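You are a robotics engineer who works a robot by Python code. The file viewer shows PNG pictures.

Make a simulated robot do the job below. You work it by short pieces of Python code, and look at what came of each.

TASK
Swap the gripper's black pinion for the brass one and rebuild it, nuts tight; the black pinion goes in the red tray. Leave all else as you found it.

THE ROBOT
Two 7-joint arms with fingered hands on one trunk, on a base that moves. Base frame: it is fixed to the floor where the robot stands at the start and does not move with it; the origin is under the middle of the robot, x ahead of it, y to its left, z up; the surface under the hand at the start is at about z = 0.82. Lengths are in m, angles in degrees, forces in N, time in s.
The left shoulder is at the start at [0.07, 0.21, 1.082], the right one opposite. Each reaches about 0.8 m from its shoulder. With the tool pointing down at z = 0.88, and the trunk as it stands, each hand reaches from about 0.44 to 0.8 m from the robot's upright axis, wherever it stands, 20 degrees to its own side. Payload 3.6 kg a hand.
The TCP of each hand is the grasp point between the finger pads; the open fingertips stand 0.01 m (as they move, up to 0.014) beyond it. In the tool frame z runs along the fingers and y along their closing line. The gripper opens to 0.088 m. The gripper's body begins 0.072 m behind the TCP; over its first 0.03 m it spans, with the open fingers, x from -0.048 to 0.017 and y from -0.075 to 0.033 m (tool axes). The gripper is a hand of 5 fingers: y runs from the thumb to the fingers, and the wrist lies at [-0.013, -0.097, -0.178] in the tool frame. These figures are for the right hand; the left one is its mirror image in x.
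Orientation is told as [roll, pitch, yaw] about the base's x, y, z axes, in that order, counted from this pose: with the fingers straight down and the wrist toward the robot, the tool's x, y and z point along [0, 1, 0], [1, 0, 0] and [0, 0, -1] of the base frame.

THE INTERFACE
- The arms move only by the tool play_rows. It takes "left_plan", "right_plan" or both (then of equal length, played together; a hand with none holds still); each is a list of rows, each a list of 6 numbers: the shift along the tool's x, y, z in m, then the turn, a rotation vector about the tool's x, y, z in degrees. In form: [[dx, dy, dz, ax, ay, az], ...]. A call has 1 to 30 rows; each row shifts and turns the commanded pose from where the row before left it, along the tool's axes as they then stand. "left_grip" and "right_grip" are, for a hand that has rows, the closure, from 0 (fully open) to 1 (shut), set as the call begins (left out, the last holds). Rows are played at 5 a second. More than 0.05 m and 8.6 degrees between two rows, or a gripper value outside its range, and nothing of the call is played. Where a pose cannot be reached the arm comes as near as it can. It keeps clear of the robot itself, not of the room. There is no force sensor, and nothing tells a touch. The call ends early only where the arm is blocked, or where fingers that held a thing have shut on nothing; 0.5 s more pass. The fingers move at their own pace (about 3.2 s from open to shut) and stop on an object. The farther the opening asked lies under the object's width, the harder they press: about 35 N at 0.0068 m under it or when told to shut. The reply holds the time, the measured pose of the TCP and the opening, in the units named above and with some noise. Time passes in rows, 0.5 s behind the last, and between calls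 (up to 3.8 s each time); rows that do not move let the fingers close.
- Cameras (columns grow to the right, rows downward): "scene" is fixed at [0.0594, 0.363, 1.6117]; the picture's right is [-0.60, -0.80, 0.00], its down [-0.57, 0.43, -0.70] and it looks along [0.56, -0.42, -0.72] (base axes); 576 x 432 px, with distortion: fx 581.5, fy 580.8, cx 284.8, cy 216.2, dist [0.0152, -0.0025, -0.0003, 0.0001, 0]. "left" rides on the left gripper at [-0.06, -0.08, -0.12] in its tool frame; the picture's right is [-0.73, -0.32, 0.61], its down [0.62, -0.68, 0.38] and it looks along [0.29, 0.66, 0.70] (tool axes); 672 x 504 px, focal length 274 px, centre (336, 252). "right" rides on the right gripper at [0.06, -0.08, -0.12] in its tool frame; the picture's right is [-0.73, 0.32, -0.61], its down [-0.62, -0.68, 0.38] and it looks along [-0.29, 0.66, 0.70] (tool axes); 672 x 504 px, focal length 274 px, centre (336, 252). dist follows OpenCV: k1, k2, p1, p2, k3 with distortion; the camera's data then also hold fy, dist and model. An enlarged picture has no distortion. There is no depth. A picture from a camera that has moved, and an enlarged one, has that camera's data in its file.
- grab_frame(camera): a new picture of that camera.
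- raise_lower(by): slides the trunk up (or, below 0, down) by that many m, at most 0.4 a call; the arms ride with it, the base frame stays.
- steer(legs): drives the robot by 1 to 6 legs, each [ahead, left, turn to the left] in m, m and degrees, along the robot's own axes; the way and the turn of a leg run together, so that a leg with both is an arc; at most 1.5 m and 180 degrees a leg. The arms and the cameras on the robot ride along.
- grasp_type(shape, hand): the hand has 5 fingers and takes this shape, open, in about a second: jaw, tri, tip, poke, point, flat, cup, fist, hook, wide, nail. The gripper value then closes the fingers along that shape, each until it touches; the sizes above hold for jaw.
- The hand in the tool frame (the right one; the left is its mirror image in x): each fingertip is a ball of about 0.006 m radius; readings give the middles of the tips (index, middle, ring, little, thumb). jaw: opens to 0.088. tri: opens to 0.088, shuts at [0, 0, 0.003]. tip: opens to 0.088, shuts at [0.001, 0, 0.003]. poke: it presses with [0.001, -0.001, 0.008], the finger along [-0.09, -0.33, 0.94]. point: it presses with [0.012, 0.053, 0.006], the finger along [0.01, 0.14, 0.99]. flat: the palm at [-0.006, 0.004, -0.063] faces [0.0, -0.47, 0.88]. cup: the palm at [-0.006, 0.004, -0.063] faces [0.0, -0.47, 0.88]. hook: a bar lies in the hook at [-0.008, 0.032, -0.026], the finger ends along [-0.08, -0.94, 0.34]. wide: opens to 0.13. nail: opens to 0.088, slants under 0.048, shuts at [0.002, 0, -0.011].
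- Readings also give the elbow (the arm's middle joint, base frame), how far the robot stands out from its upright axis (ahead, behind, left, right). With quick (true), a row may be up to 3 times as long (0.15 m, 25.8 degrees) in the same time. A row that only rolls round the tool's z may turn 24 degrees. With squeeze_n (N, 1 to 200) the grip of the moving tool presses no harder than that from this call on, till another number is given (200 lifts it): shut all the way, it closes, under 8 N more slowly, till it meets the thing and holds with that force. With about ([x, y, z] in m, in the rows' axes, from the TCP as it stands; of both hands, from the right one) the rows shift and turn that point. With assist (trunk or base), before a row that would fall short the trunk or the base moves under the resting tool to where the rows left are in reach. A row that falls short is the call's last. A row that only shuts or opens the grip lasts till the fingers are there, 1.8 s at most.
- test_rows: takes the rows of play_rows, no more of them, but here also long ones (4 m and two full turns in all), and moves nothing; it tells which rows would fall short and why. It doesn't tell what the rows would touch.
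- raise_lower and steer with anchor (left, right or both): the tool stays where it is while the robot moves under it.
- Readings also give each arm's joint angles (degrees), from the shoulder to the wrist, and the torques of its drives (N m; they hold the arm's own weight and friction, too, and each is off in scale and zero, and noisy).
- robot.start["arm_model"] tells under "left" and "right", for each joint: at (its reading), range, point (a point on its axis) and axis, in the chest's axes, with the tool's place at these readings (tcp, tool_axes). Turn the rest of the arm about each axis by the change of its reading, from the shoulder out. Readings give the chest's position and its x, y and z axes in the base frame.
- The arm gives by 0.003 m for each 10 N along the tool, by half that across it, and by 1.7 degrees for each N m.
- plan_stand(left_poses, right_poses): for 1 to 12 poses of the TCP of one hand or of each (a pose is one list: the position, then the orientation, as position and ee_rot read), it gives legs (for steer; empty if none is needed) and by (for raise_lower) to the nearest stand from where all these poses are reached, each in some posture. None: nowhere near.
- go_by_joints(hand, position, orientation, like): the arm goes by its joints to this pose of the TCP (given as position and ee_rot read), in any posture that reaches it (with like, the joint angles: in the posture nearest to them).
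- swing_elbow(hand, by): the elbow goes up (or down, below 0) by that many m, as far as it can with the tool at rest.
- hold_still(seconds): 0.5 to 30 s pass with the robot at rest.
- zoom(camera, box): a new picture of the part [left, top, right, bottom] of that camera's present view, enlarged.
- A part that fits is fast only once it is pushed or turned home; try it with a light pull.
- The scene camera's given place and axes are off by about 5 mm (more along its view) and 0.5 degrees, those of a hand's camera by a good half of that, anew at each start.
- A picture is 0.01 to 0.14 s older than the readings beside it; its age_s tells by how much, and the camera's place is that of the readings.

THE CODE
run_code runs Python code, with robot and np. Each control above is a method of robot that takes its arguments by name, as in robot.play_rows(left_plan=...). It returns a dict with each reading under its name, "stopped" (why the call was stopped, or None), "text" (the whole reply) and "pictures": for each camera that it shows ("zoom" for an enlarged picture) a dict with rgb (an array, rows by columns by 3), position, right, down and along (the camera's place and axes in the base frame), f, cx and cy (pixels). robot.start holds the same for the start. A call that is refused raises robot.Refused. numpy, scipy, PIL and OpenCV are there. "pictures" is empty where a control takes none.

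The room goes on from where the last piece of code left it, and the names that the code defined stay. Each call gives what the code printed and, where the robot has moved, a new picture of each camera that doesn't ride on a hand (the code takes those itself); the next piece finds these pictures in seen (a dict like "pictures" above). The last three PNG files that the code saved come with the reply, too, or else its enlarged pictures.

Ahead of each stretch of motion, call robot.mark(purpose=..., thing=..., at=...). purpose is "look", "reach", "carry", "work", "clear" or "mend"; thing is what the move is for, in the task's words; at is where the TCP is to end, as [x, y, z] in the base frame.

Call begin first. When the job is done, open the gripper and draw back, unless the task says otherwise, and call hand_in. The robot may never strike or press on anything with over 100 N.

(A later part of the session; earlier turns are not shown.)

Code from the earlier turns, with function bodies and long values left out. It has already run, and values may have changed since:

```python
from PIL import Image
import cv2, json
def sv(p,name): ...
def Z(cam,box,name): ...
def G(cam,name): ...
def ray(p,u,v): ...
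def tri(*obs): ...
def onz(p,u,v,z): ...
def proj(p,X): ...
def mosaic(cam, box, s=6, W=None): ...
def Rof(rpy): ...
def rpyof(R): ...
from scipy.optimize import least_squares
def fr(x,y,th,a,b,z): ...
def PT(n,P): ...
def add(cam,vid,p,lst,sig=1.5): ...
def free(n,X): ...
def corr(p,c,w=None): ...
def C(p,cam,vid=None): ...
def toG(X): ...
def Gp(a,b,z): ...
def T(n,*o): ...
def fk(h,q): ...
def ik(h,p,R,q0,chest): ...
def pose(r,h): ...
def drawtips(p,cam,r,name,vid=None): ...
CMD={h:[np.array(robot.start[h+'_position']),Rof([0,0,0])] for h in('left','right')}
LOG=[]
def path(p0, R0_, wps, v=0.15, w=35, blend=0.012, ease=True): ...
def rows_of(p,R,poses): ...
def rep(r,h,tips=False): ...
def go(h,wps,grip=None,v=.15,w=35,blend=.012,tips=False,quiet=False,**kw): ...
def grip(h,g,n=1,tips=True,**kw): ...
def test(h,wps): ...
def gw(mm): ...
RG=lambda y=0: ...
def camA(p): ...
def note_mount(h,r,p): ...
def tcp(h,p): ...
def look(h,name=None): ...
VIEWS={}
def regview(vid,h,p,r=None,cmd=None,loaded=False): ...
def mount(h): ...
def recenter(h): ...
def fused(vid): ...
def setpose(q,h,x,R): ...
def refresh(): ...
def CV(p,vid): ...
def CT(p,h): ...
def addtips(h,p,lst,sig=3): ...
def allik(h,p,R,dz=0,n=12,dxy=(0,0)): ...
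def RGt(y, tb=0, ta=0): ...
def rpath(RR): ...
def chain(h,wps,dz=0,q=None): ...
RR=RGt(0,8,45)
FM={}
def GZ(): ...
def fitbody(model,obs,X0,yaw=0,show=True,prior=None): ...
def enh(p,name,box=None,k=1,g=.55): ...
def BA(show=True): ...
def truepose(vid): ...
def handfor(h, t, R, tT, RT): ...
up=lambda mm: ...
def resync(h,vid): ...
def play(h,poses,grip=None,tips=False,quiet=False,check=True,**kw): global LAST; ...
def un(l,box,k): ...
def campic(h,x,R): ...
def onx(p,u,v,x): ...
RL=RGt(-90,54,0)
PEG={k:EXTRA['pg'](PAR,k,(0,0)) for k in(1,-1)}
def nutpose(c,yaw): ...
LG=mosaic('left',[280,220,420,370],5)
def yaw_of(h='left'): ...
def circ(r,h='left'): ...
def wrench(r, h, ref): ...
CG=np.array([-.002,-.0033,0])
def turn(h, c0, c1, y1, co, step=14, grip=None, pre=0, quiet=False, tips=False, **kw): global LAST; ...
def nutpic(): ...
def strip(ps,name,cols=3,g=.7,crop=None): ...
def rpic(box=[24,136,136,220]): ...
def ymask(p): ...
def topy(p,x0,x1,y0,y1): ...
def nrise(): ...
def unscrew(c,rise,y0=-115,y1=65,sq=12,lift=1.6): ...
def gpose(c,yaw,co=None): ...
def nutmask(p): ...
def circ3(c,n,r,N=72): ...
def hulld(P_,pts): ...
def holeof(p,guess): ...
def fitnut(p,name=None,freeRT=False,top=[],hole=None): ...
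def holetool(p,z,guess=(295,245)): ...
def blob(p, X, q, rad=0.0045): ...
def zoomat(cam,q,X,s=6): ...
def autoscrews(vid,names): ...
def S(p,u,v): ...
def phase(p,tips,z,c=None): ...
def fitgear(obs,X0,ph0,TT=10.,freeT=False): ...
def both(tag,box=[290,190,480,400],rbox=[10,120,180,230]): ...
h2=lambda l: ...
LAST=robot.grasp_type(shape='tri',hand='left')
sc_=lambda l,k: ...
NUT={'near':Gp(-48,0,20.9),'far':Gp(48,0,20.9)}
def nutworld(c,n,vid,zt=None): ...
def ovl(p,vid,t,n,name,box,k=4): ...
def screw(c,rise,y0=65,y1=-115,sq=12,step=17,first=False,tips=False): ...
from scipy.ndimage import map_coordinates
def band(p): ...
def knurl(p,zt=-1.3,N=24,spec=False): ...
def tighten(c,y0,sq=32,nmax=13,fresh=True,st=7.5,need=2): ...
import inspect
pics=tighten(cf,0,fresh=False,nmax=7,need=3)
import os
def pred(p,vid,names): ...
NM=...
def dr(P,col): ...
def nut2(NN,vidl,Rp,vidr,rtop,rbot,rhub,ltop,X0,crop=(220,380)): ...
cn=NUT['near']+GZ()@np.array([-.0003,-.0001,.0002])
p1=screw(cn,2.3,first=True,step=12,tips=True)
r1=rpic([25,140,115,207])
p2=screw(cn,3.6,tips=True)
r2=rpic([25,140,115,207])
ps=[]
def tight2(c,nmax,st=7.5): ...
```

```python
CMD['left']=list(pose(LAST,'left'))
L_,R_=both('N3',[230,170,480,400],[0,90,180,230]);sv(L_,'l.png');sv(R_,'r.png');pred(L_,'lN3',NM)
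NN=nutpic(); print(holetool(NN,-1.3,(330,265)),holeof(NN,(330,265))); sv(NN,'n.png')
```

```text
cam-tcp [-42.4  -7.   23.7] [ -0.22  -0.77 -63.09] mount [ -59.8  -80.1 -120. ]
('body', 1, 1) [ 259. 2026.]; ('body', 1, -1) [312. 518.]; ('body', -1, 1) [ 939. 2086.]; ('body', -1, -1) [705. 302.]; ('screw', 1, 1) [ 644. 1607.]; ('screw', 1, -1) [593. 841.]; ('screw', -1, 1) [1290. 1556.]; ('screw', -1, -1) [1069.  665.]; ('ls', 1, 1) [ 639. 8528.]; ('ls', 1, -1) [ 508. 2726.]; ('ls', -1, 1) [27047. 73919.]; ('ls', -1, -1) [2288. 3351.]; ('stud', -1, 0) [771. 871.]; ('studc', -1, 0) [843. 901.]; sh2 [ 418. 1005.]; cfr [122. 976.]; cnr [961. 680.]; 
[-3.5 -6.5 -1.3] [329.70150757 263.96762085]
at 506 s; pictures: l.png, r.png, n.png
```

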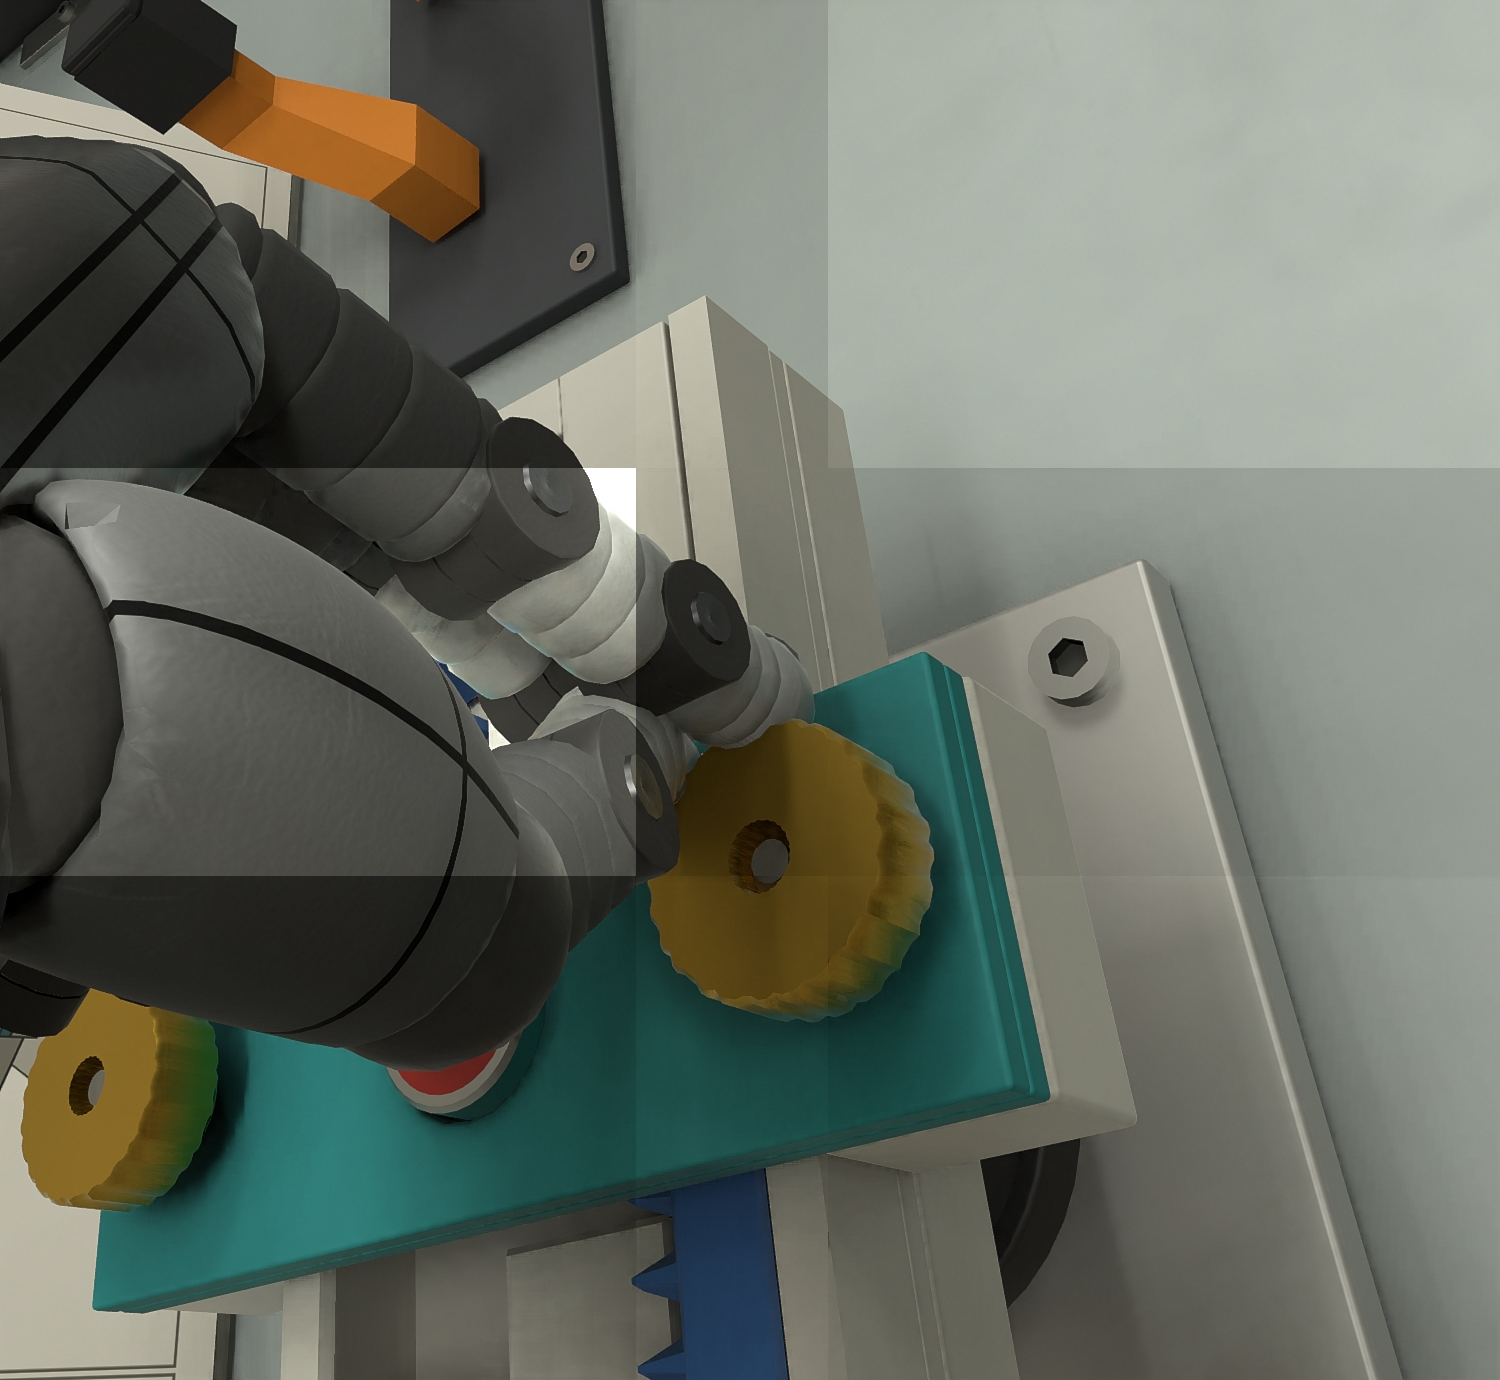

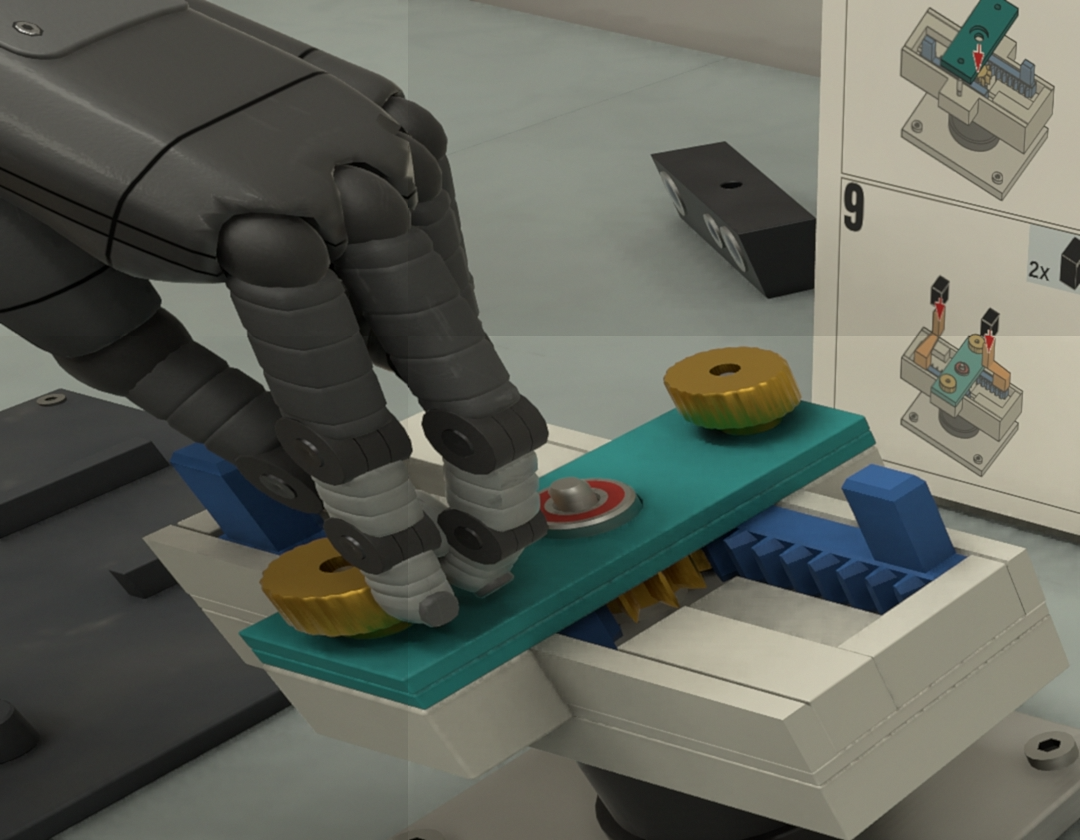

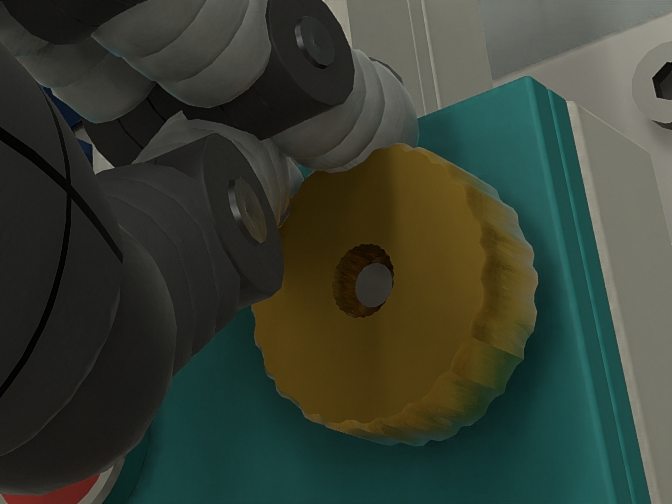

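```python
add('left','lN3',L_,[(('body',-1,-1),706,296),(('screw',-1,-1),1068,658),(('rs',-1,1),581,257),(('stud',-1,0),769,861)])
VIEWS['lN3']['loaded']=True
BA(False);resync('left','lN3')
def isz(p): return isinstance(p,dict) and 'rgb' in p and p['rgb'].shape[:2]==(504,672) and abs(p['f']-NN['f'])<1 and abs(p['cx']-NN['cx'])<1
cand={}
for k,v in list(globals().items()):
    if isz(v): cand[k]=v
    elif isinstance(v,(list,tuple)) and k not in('OBS','LOG'):
        for i,w in enumerate(v):
            if isz(w): cand[f'{k}[{i}]']=w
ims=[]
for k,v in cand.items():
    im=(255*(v['rgb'][60:400,150:530]/255.)**.7).astype('uint8');im=cv2.resize(im,None,fx=.6,fy=.6);cv2.putText(im,k,(5,20),0,.7,(255,0,0),2);ims.append(im)
while len(ims)%8: ims.append(ims[0]*0)
Image.fromarray(np.vstack([np.hstack(ims[i:i+8]) for i in range(0,len(ims),8)])).save('all.png');print(list(cand))
```

```text
resync [-41.5  -6.3  23.8] [ -0.19  -0.69 -63.01]
['p[0]', 'p[1]', 'p1[1]', 'a', 'NP[0]', 'NP[1]', 'NP[2]', 'NP[3]', 'NP[4]', 'NP[5]', 'NP[6]', 'NP[7]', 'NP[8]', 'NP[9]', 'NP[10]', 'NP[11]', 'NP[12]', 'NP[13]', 'NP[14]', 'NP[15]', 'NI', 'FP[0]', 'FP[1]', 'FP[2]', 'FP[3]', 'FP[4]', 'FP[5]', 'FP[6]', 'FP[7]', 'FP[8]', 'FP[9]', 'FP[10]', 'FP[11]', 'FP[12]', 'FP[13]', 'FP[14]', 'FP[15]', 'FP[16]', 'FP[17]', 'NJ', 'NN', 'SP[1]', 'SP[2]', 'SP[3]', 'SP[4]', 'SP[5]', 'SP[6]', 'SP[7]', 'SP[8]', 'SP[9]', 'SP[10]', 'SP[11]', 'SP[12]', 'SP[13]', 'SP[14]', 'SP[15]', 'TP[0]', 'TP[1]', 'TP[2]', 'TP[3]', 'TP[4]', 'TP[5]', 'TP[6]', 'TP[7]', 'TP[8]', 'TP[9]', 'TP[10]', 'TP[11]', 'TP[12]', 'pics[0]', 'pics[1]', 'pics[2]', 'pics[3]', 'pics[4]', 'pics[5]', 'pics[6]', 'pa', 'p2[0]', 'p2[1]', 'ps[0]', 'ps[1]', 'ps[2]', 'ps[3]', 'ps[4]', 'ps[5]']
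at 506 s; pictures: none, as the robot has not moved
```

View /workdir/runs/start0/all.png

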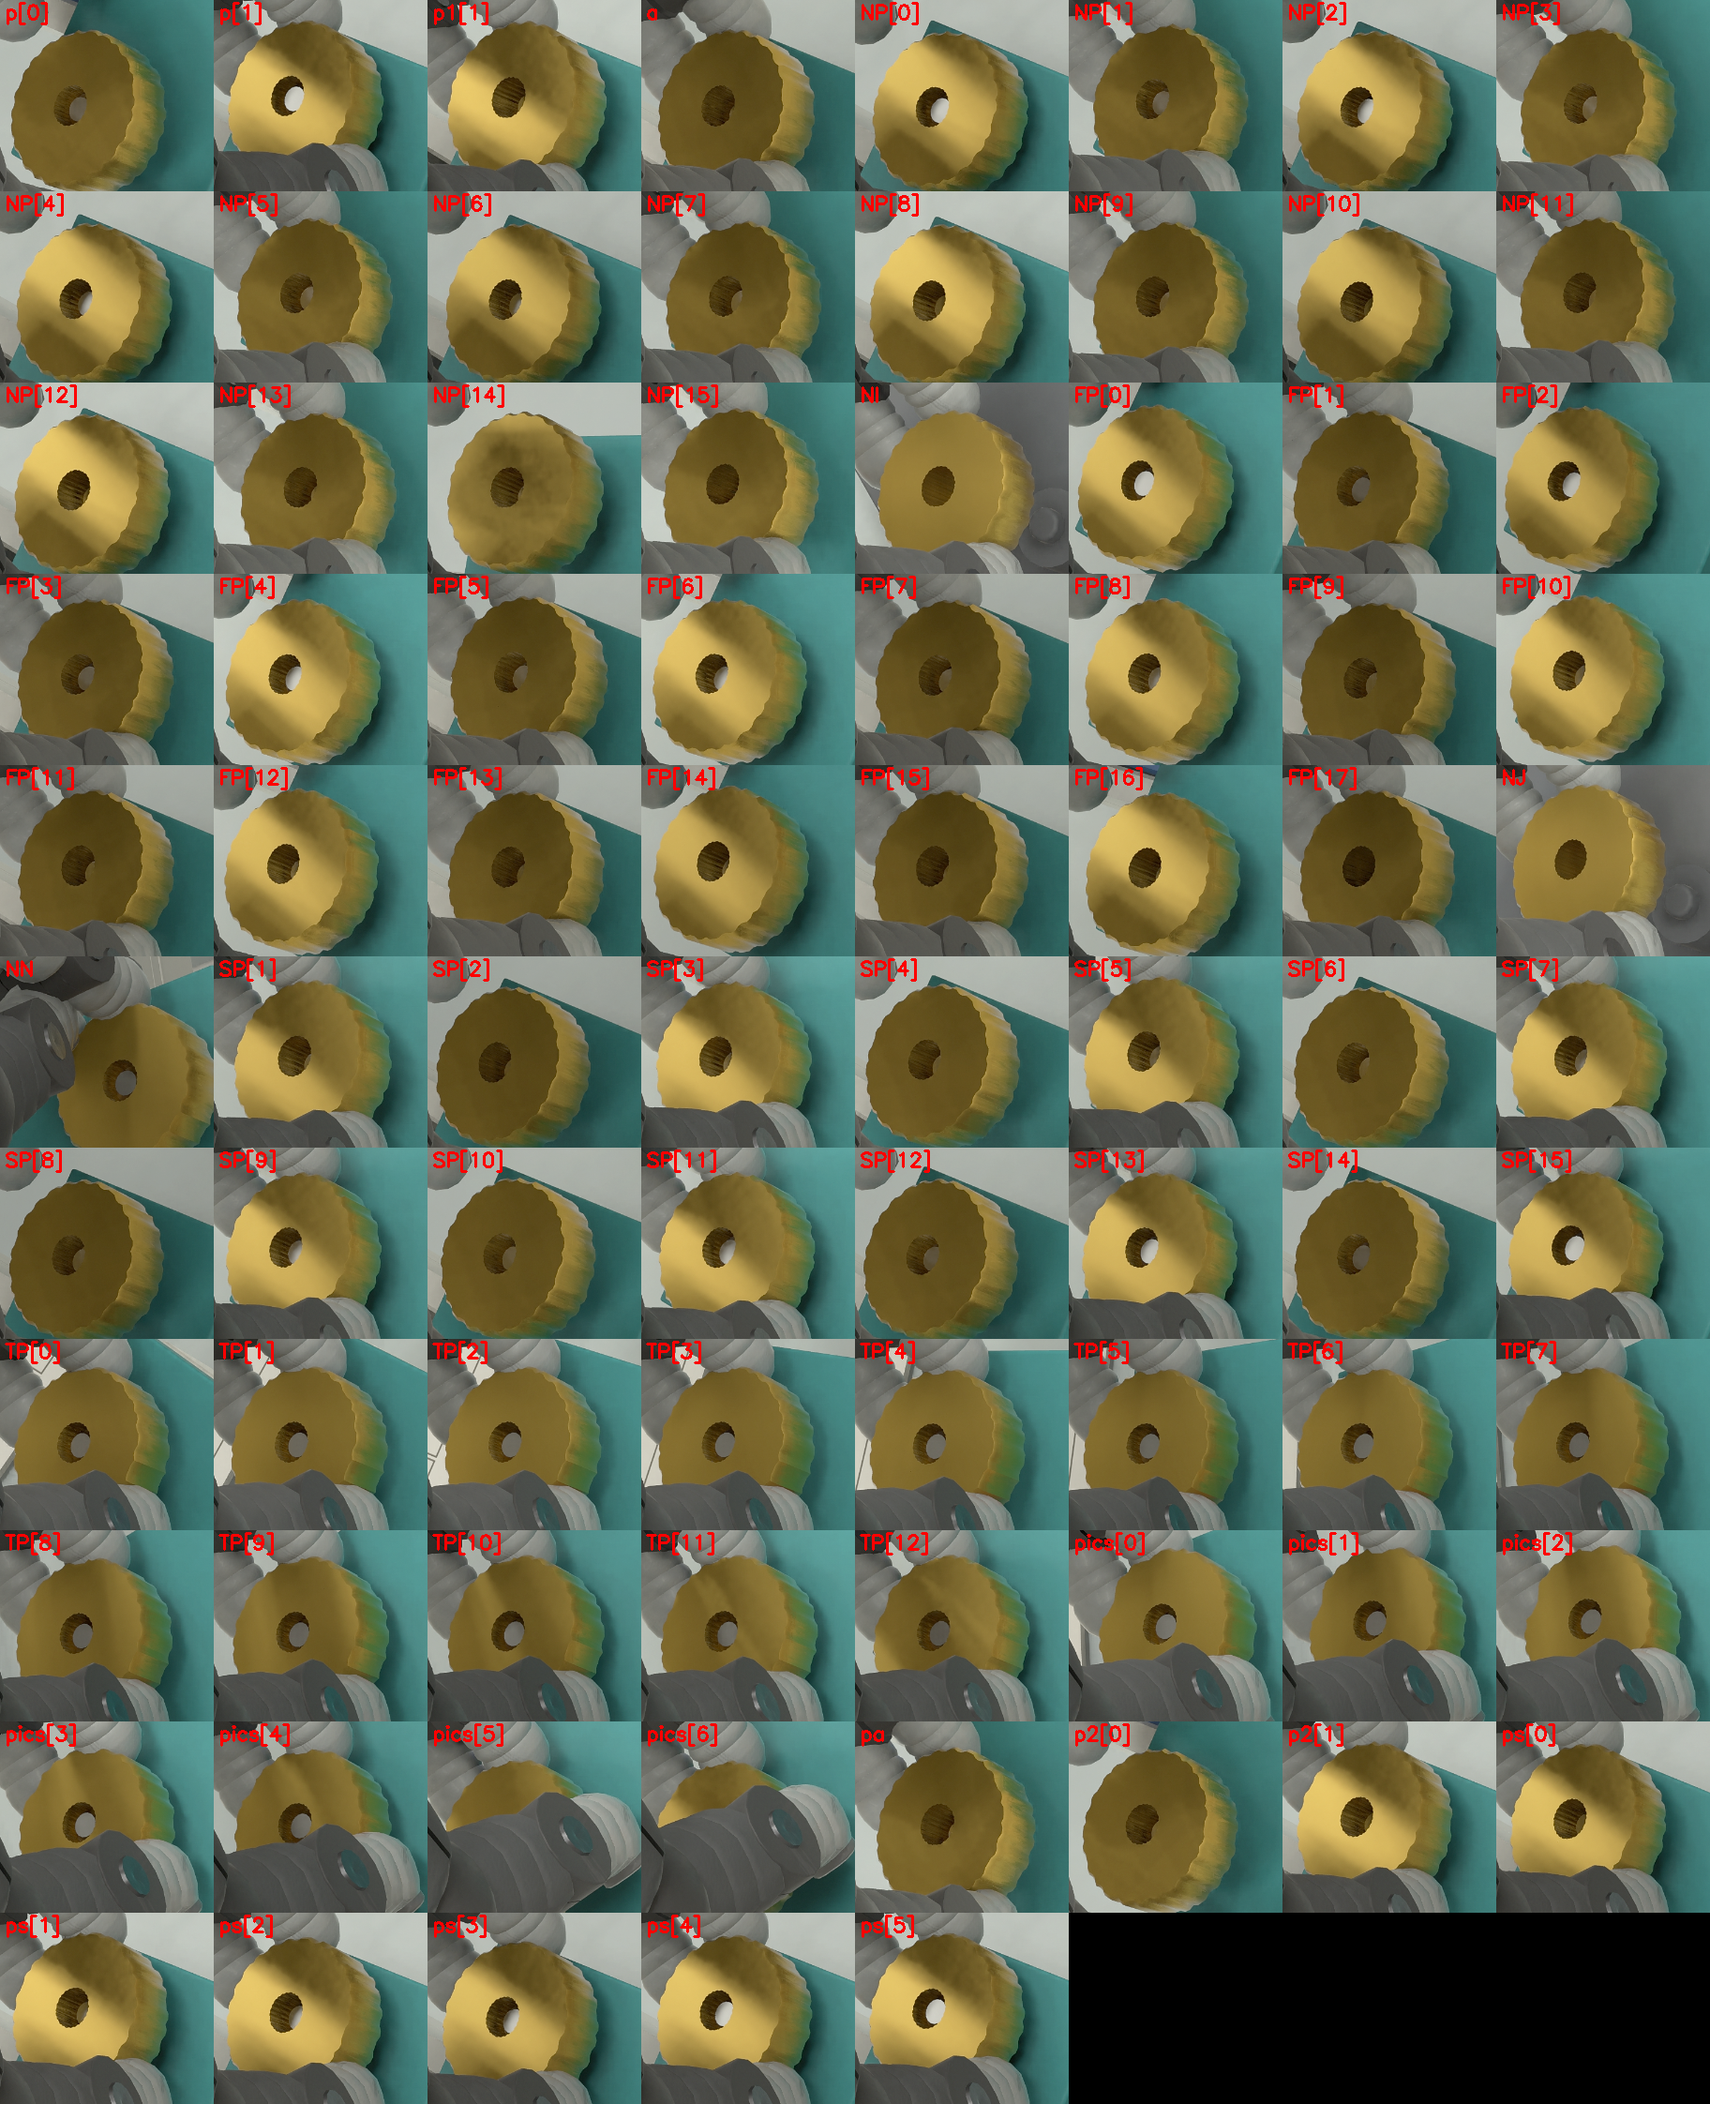

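```python
for k in ['LF','LG','LG2','LH','A1','HH','LI','LI2']:
    v=globals()[k]
    print(k,type(v),(v['rgb'].shape,v['f'],v['cx'],v['cy'],toG(np.array(v['position']))) if isinstance(v,dict) and 'rgb' in v else len(v))
print(sorted(os.listdir('.'))[:30],len(os.listdir('.')))
```

```text
LF <class 'dict'> ((1080, 960, 3), 1097.5, 304.0, 328.0, array([-51.3,  95.6, 155. ]))
LG <class 'dict'> ((750, 700, 3), 1376.0, 280.8, 161.7, array([-51.6,  94.6, 141.1]))
LG2 <class 'dict'> ((750, 700, 3), 1376.0, 280.8, 161.7, array([-43.7, -96.6, 140.7]))
LH <class 'dict'> ((1000, 900, 3), 1376.0, 280.8, 161.7, array([-42.7, -99. , 141.1]))
A1 <class 'dict'> ((840, 672, 3), 1646.3, 936.0, 1452.0, array([-236. , -397.5,  232.3]))
HH <class 'list'> 6
LI <class 'dict'> ((1002, 1176, 3), 823.2, 168.0, 246.0, array([-134.7,  284.7,   83.1]))
LI2 <class 'dict'> ((520, 1168, 3), 1097.5, -176.0, 768.0, array([-134.7,  284.7,   83.1]))
['.link', '.mark', '.new', '.shown', 'a.png', 'all.png', 'b.png', 'c.png', 'l.png', 'n.png', 'now.json', 'o.png', 'pics', 'printed.txt', 'r.png', 's.png', 's2.png'] 17
at 506 s; pictures: none, as the robot has not moved
```

```python
def studdepth(p,guess=None,zt=-1.0,dbg=None):
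    q=CT(p,'left');k=p['f']/NN['f'];rgb=p['rgb'].astype('float32')
    if guess is None:
        m=nutmask(p);ct=max(cv2.findContours(m,cv2.RETR_EXTERNAL,cv2.CHAIN_APPROX_NONE)[0],key=len)[:,0];guess=[ct[:,0].min()+104,ct[:,1].min()+134]
    gR=cv2.GaussianBlur(rgb[...,0]-rgb[...,2],(0,0),.8);gB=cv2.GaussianBlur(rgb[...,2],(0,0),.8)
    def edge(g,c,r0,r1,sg,its=4):
        for it in range(its):
            P=[]
            for t in np.linspace(0,2*np.pi,96,endpoint=False):
                d=np.array([np.cos(t),np.sin(t)]);rs=np.arange(r0*k,r1*k,.2);v=map_coordinates(g,(c[:,None]+d[:,None]*rs)[::-1],order=3,prefilter=False);P.append(c+d*rs[(sg*np.gradient(v)).argmax()])
            P=np.array(P,'float32');E=cv2.fitEllipse(P);c=np.array(E[0])
        return c,P
    hc,HP=edge(gR,np.array(guess,float),16,46,1);sc,SP_=edge(gB,hc+np.array([10.5,4.5])*k,8,28,-1)
    def bp(P,z): 
        o=q['position'];D=np.array([ray(q,*u)[1] for u in P]);return (o+D*((z/1e3-o[2])/D[:,2])[:,None])[:,:2]*1000
    sel=((SP_-sc)@np.array([.92,.39]))<8*k;selh=((HP-hc)@np.array([.92,.39]))<18*k
    def f(x): return np.r_[np.linalg.norm(bp(HP[selh],zt)-x[:2],axis=1)-x[2],np.linalg.norm(bp(SP_[sel],zt+x[3])-x[:2],axis=1)-x[4]]*30
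    s=least_squares(f,[*bp([hc],zt)[0],3.2,1.5,2],loss='cauchy');return s.x.round(3)
for nm in ['FP[0]','FP[2]','SP[13]','SP[15]','TP[0]','TP[3]','TP[6]','TP[9]','TP[12]','pics[0]','pics[1]','pics[2]','pics[3]','ps[4]','ps[5]']:
    print(nm,studdepth(cand[nm]))
print('now',studdepth(NN,(362,280),2.9))
q=CT(LG,'left');g=proj(q,np.array([0,-.0015,-.001]));print(g);print('LG',studdepth(LG,g));enh(LG,'a.png',[int(g[0])-80,int(g[1])-80,int(g[0])+80,int(g[1])+80],4,.7)
```

```text
FP[0] [ 0.941 -0.041  3.331  1.975  2.059]
FP[2] [ 1.156 -0.     3.302  2.468  2.04 ]
SP[13] [ 0.357 -0.844  3.299  2.518  2.03 ]
SP[15] [ 0.395 -0.372  3.312  1.988  2.044]
TP[0] [ 0.477 -1.476  3.326  1.997  2.031]
TP[3] [-0.138 -1.811  3.321  1.95   2.034]
TP[6] [ 0.372 -1.744  3.321  1.866  2.024]
TP[9] [-0.537 -1.84   3.314  1.824  2.025]
TP[12] [-0.546 -1.58   3.322  1.792  2.023]
pics[0] [-3.102 -2.013  3.325  1.759  2.023]
pics[1] [-2.71  -1.107  3.325  1.742  2.025]
pics[2] [-3.075 -0.98   3.323  1.747  2.028]
pics[3] [-0.627 -1.707  3.322  1.729  2.028]
ps[4] [-0.154 -0.701  3.291  2.539  2.039]
ps[5] [-0.089 -0.333  3.309  2.002  2.049]
now [-3.826 -7.366  3.346  1.733  2.02 ]
[317.63902816 433.11567857]
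LG [-2.163 -2.758  3.31   1.929  2.045]
at 506 s; pictures: a.png
```

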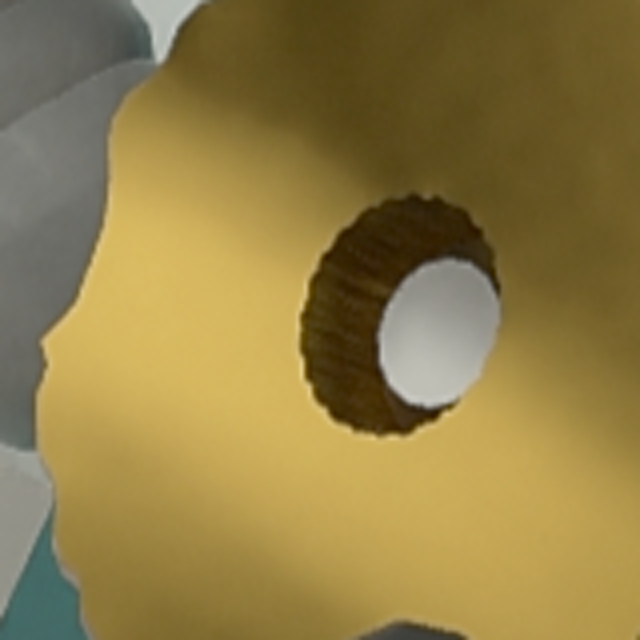

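```python
RP1=mosaic('right',[225,160,345,280],6);regview('rp1','right',RP1);SP1=mosaic('scene',[285,140,395,240],6)
enh(RP1,'a.png',[0,0,720,720],2,.7);enh(SP1,'b.png',[0,0,660,600],2,.7);LN3=L_;enh(L_,'c.png',[40,0,640,320],2,.7)
print(FM);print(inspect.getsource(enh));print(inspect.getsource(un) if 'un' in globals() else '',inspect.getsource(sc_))
for i in range(14,27):
    h,c,r=LOG[i];print(i,h,toG(c[0]),rpyof(c[1]).round(1),r[h+'_joint angles'],(np.array(r[h+'_fingertips'])[[0,1,4]]*1000).round(1).tolist())
```

```text
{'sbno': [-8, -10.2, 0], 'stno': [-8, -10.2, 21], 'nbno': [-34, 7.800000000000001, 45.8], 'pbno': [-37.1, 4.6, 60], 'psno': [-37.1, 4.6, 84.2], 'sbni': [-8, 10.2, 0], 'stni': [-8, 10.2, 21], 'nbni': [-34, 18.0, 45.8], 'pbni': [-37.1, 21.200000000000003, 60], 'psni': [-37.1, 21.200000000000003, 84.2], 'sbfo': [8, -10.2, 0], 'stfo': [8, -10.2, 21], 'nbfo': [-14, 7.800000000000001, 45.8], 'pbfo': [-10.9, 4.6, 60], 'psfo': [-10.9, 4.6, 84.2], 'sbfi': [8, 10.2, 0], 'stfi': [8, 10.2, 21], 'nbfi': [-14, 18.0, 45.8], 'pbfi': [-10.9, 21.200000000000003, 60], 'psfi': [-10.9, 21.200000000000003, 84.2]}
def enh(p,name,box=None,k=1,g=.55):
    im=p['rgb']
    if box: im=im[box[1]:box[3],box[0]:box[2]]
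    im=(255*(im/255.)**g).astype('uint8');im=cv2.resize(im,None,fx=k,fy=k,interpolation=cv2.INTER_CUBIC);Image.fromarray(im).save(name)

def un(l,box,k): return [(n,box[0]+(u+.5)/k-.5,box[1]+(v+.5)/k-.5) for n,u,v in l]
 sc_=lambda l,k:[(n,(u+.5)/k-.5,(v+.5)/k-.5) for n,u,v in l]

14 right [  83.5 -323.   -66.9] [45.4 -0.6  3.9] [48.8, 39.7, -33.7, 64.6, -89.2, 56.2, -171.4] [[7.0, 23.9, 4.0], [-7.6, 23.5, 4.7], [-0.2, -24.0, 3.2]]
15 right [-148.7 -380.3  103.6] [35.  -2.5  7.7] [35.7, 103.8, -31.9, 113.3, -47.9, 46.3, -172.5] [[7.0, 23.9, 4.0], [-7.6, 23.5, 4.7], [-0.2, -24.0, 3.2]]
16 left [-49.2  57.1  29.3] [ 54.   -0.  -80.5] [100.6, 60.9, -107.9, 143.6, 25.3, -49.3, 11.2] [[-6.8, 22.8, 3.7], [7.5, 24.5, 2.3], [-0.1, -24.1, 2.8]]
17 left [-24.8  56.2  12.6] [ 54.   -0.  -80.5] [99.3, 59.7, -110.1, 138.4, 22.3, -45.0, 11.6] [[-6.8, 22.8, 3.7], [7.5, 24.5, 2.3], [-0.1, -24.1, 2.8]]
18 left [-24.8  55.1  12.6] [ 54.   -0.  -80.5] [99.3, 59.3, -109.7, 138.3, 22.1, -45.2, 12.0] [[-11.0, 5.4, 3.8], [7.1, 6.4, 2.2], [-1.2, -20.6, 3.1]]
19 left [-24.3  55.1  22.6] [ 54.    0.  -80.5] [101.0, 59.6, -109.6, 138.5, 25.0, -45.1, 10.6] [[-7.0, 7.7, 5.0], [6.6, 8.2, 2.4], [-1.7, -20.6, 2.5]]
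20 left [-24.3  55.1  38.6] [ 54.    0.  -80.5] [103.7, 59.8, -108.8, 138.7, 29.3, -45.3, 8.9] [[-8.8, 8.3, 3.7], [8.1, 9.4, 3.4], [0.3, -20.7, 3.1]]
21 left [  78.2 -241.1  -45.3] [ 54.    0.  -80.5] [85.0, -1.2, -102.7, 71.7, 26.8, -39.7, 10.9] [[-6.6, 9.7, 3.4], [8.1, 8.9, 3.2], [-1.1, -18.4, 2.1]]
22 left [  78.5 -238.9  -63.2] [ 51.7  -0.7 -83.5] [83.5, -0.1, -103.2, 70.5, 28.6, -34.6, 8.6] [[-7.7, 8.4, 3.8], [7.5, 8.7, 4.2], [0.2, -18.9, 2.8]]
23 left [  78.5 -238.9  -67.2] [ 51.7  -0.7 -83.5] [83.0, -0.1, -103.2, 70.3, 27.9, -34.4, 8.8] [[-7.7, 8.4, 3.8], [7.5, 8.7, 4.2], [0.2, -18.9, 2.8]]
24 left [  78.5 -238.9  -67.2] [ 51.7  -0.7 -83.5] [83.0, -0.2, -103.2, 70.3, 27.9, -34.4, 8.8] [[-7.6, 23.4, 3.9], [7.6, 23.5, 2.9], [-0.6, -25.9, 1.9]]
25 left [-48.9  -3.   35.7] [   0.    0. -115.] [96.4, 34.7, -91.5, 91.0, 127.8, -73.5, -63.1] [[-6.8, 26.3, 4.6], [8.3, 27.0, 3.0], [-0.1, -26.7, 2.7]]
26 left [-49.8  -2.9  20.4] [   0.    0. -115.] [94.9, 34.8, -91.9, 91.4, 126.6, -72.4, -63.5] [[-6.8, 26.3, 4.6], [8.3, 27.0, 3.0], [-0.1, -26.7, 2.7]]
at 506 s; pictures: a.png, b.png, c.png
```

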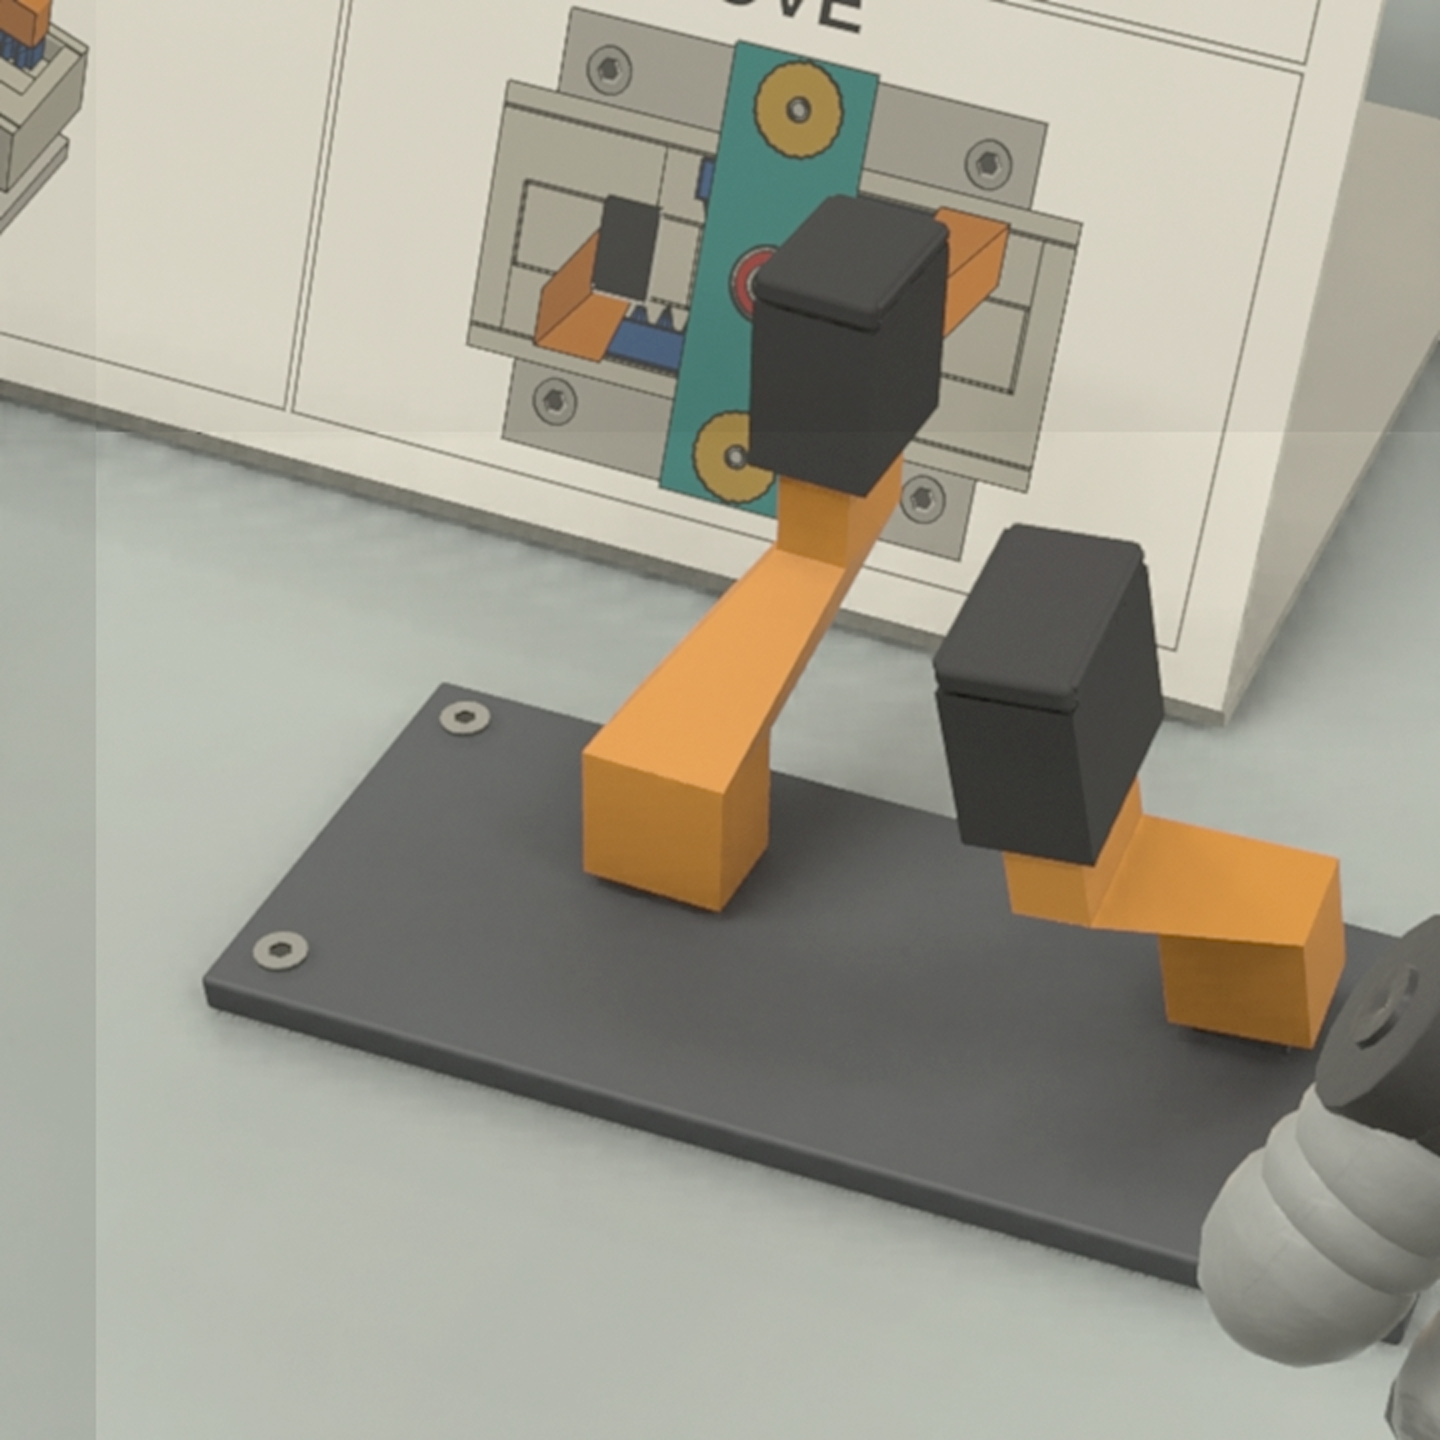

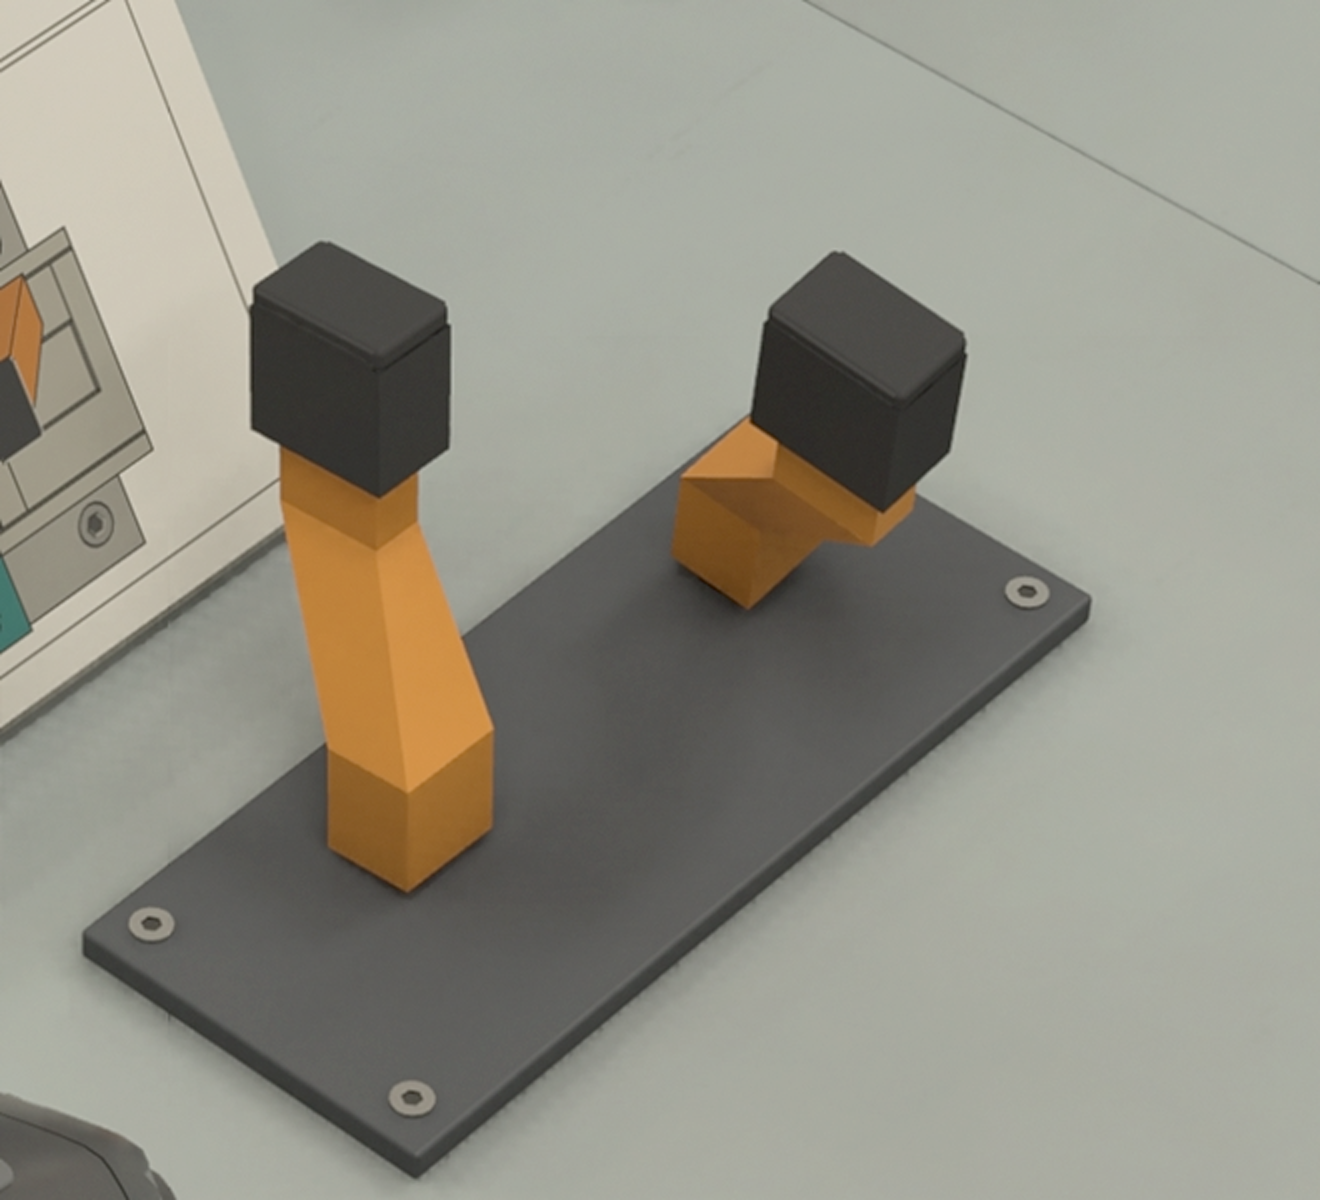

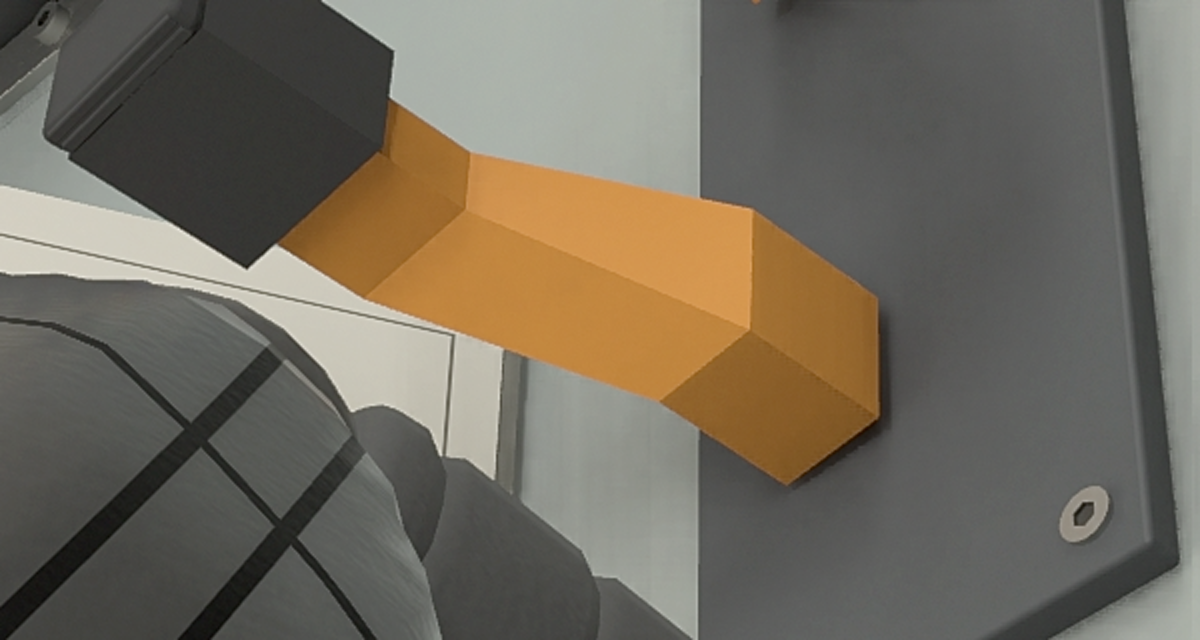

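```python
add('right','rN3',RP1,sc_([(('rs',1,1),465,717),(('rs',-1,1),280,950)],2))
add('right','rN3',R_,[(('body',1,-1),1025,549),(('body',-1,1),143,538),(('body',-1,-1),785,720),(('screw',1,-1),1049,747),('sh2',567,483),('cfr',862,416),('cnr',427,710)])
BA(False)
oLr=sc_([('sbfo',585,871),('sbfi',720,911),('sbni',768,848),('stfo',583,752),('stfi',723,793),('nbfo',777,547),('nbfi',847,567),('pbfo',750,463),('pbfi',865,497),('pbni',939,405),('psfi',873,328),('psfo',753,297)],2)
oLs=sc_([('sbno',329,846),('sbfo',408,892),('sbfi',492,826),('stno',328,746),('stfo',408,792),('stfi',494,728),('nbno',281,499),('nbfo',378,549),('nbfi',418,520),('pbno',252,428),('pbfo',379,497),('pbfi',449,448),('psfo',378,371),('psno',251,305),('psfi',451,325)],2)
oLl=un([('sbno',787,486),('sbfo',878,415),('sbfi',878,298),('stno',661,401),('stfo',750,329),('stfi',752,209),('nbno',366,297),('nbfo',466,209),('nbfi',470,153),('pbno',247,268),('pbfo',383,148),('pbfi',394,51),('psno',68,157)],[40,0],2)
tL,RLf=fitbody(FM,[(CV(RP1,'rN3'),oLr),(C(SP1,'scene'),oLs),(CV(LN3,'lN3'),oLl)],PEG[1],yaw=180)
oRr=sc_([('sbni',1168,1020),('sbno',1312,1047),('sbfo',1346,960),('stno',1304,946),('stfo',1339,859),('nbni',1013,912),('nbno',1091,925),('nbfo',1143,816),('pbni',961,842),('pbno',1094,865),('pbfo',1164,716),('psni',936,691),('psno',1075,711)],2)
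oRs=sc_([('sbfi',672,555),('sbni',748,608),('stfi',681,478),('stfo',749,419),('nbfi',774,477),('nbni',873,546),('nbno',912,510),('pbfi',751,419),('pbni',883,511),('pbno',950,453),('psni',897,408),('psfi',765,322),('psno',967,352)],2)
tR,RRf=fitbody(FM,[(CV(RP1,'rN3'),oRr),(C(SP1,'scene'),oRs)],PEG[-1],yaw=0)
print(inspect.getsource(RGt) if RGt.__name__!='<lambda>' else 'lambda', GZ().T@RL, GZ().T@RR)
print(robot.start['arm_model']['left']); print(LAST['trunk travel left (down, up)'])
RN3=R_;enh(R_,'a.png',[120,420,400,600],4,.7);enh(R_,'b.png',[780,420,1060,620],4,.7)
```

```text
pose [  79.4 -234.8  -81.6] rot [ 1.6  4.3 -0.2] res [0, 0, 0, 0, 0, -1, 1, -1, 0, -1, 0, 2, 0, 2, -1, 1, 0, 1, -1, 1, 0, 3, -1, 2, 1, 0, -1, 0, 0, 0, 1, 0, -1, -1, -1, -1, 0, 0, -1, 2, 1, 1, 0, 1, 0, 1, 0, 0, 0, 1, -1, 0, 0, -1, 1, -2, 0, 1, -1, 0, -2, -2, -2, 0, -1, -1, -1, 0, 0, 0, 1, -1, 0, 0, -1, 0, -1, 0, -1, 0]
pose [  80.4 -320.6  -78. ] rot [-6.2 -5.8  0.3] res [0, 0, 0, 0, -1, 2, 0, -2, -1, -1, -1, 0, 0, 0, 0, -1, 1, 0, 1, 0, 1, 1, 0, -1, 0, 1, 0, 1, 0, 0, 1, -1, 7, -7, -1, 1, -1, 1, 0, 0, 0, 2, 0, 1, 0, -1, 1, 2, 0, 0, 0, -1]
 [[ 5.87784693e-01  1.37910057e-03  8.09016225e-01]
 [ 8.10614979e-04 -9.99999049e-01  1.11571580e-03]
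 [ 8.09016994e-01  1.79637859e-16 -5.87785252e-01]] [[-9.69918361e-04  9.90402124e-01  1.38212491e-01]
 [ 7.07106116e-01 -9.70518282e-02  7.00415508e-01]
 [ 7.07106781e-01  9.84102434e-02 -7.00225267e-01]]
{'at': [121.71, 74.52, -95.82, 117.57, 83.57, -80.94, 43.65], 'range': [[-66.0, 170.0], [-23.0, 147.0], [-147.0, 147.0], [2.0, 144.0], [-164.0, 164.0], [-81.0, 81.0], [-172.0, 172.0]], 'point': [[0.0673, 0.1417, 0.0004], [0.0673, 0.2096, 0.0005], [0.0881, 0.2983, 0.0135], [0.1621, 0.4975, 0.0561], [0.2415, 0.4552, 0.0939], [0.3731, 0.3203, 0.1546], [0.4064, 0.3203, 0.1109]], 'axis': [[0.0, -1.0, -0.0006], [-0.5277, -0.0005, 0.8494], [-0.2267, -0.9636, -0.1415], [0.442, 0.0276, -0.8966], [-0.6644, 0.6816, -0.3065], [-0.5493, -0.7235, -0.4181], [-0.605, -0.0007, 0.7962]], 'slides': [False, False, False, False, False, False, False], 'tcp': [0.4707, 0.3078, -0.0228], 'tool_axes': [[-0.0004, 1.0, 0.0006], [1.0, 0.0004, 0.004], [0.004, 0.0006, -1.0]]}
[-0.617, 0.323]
at 506 s; pictures: a.png, b.png
```

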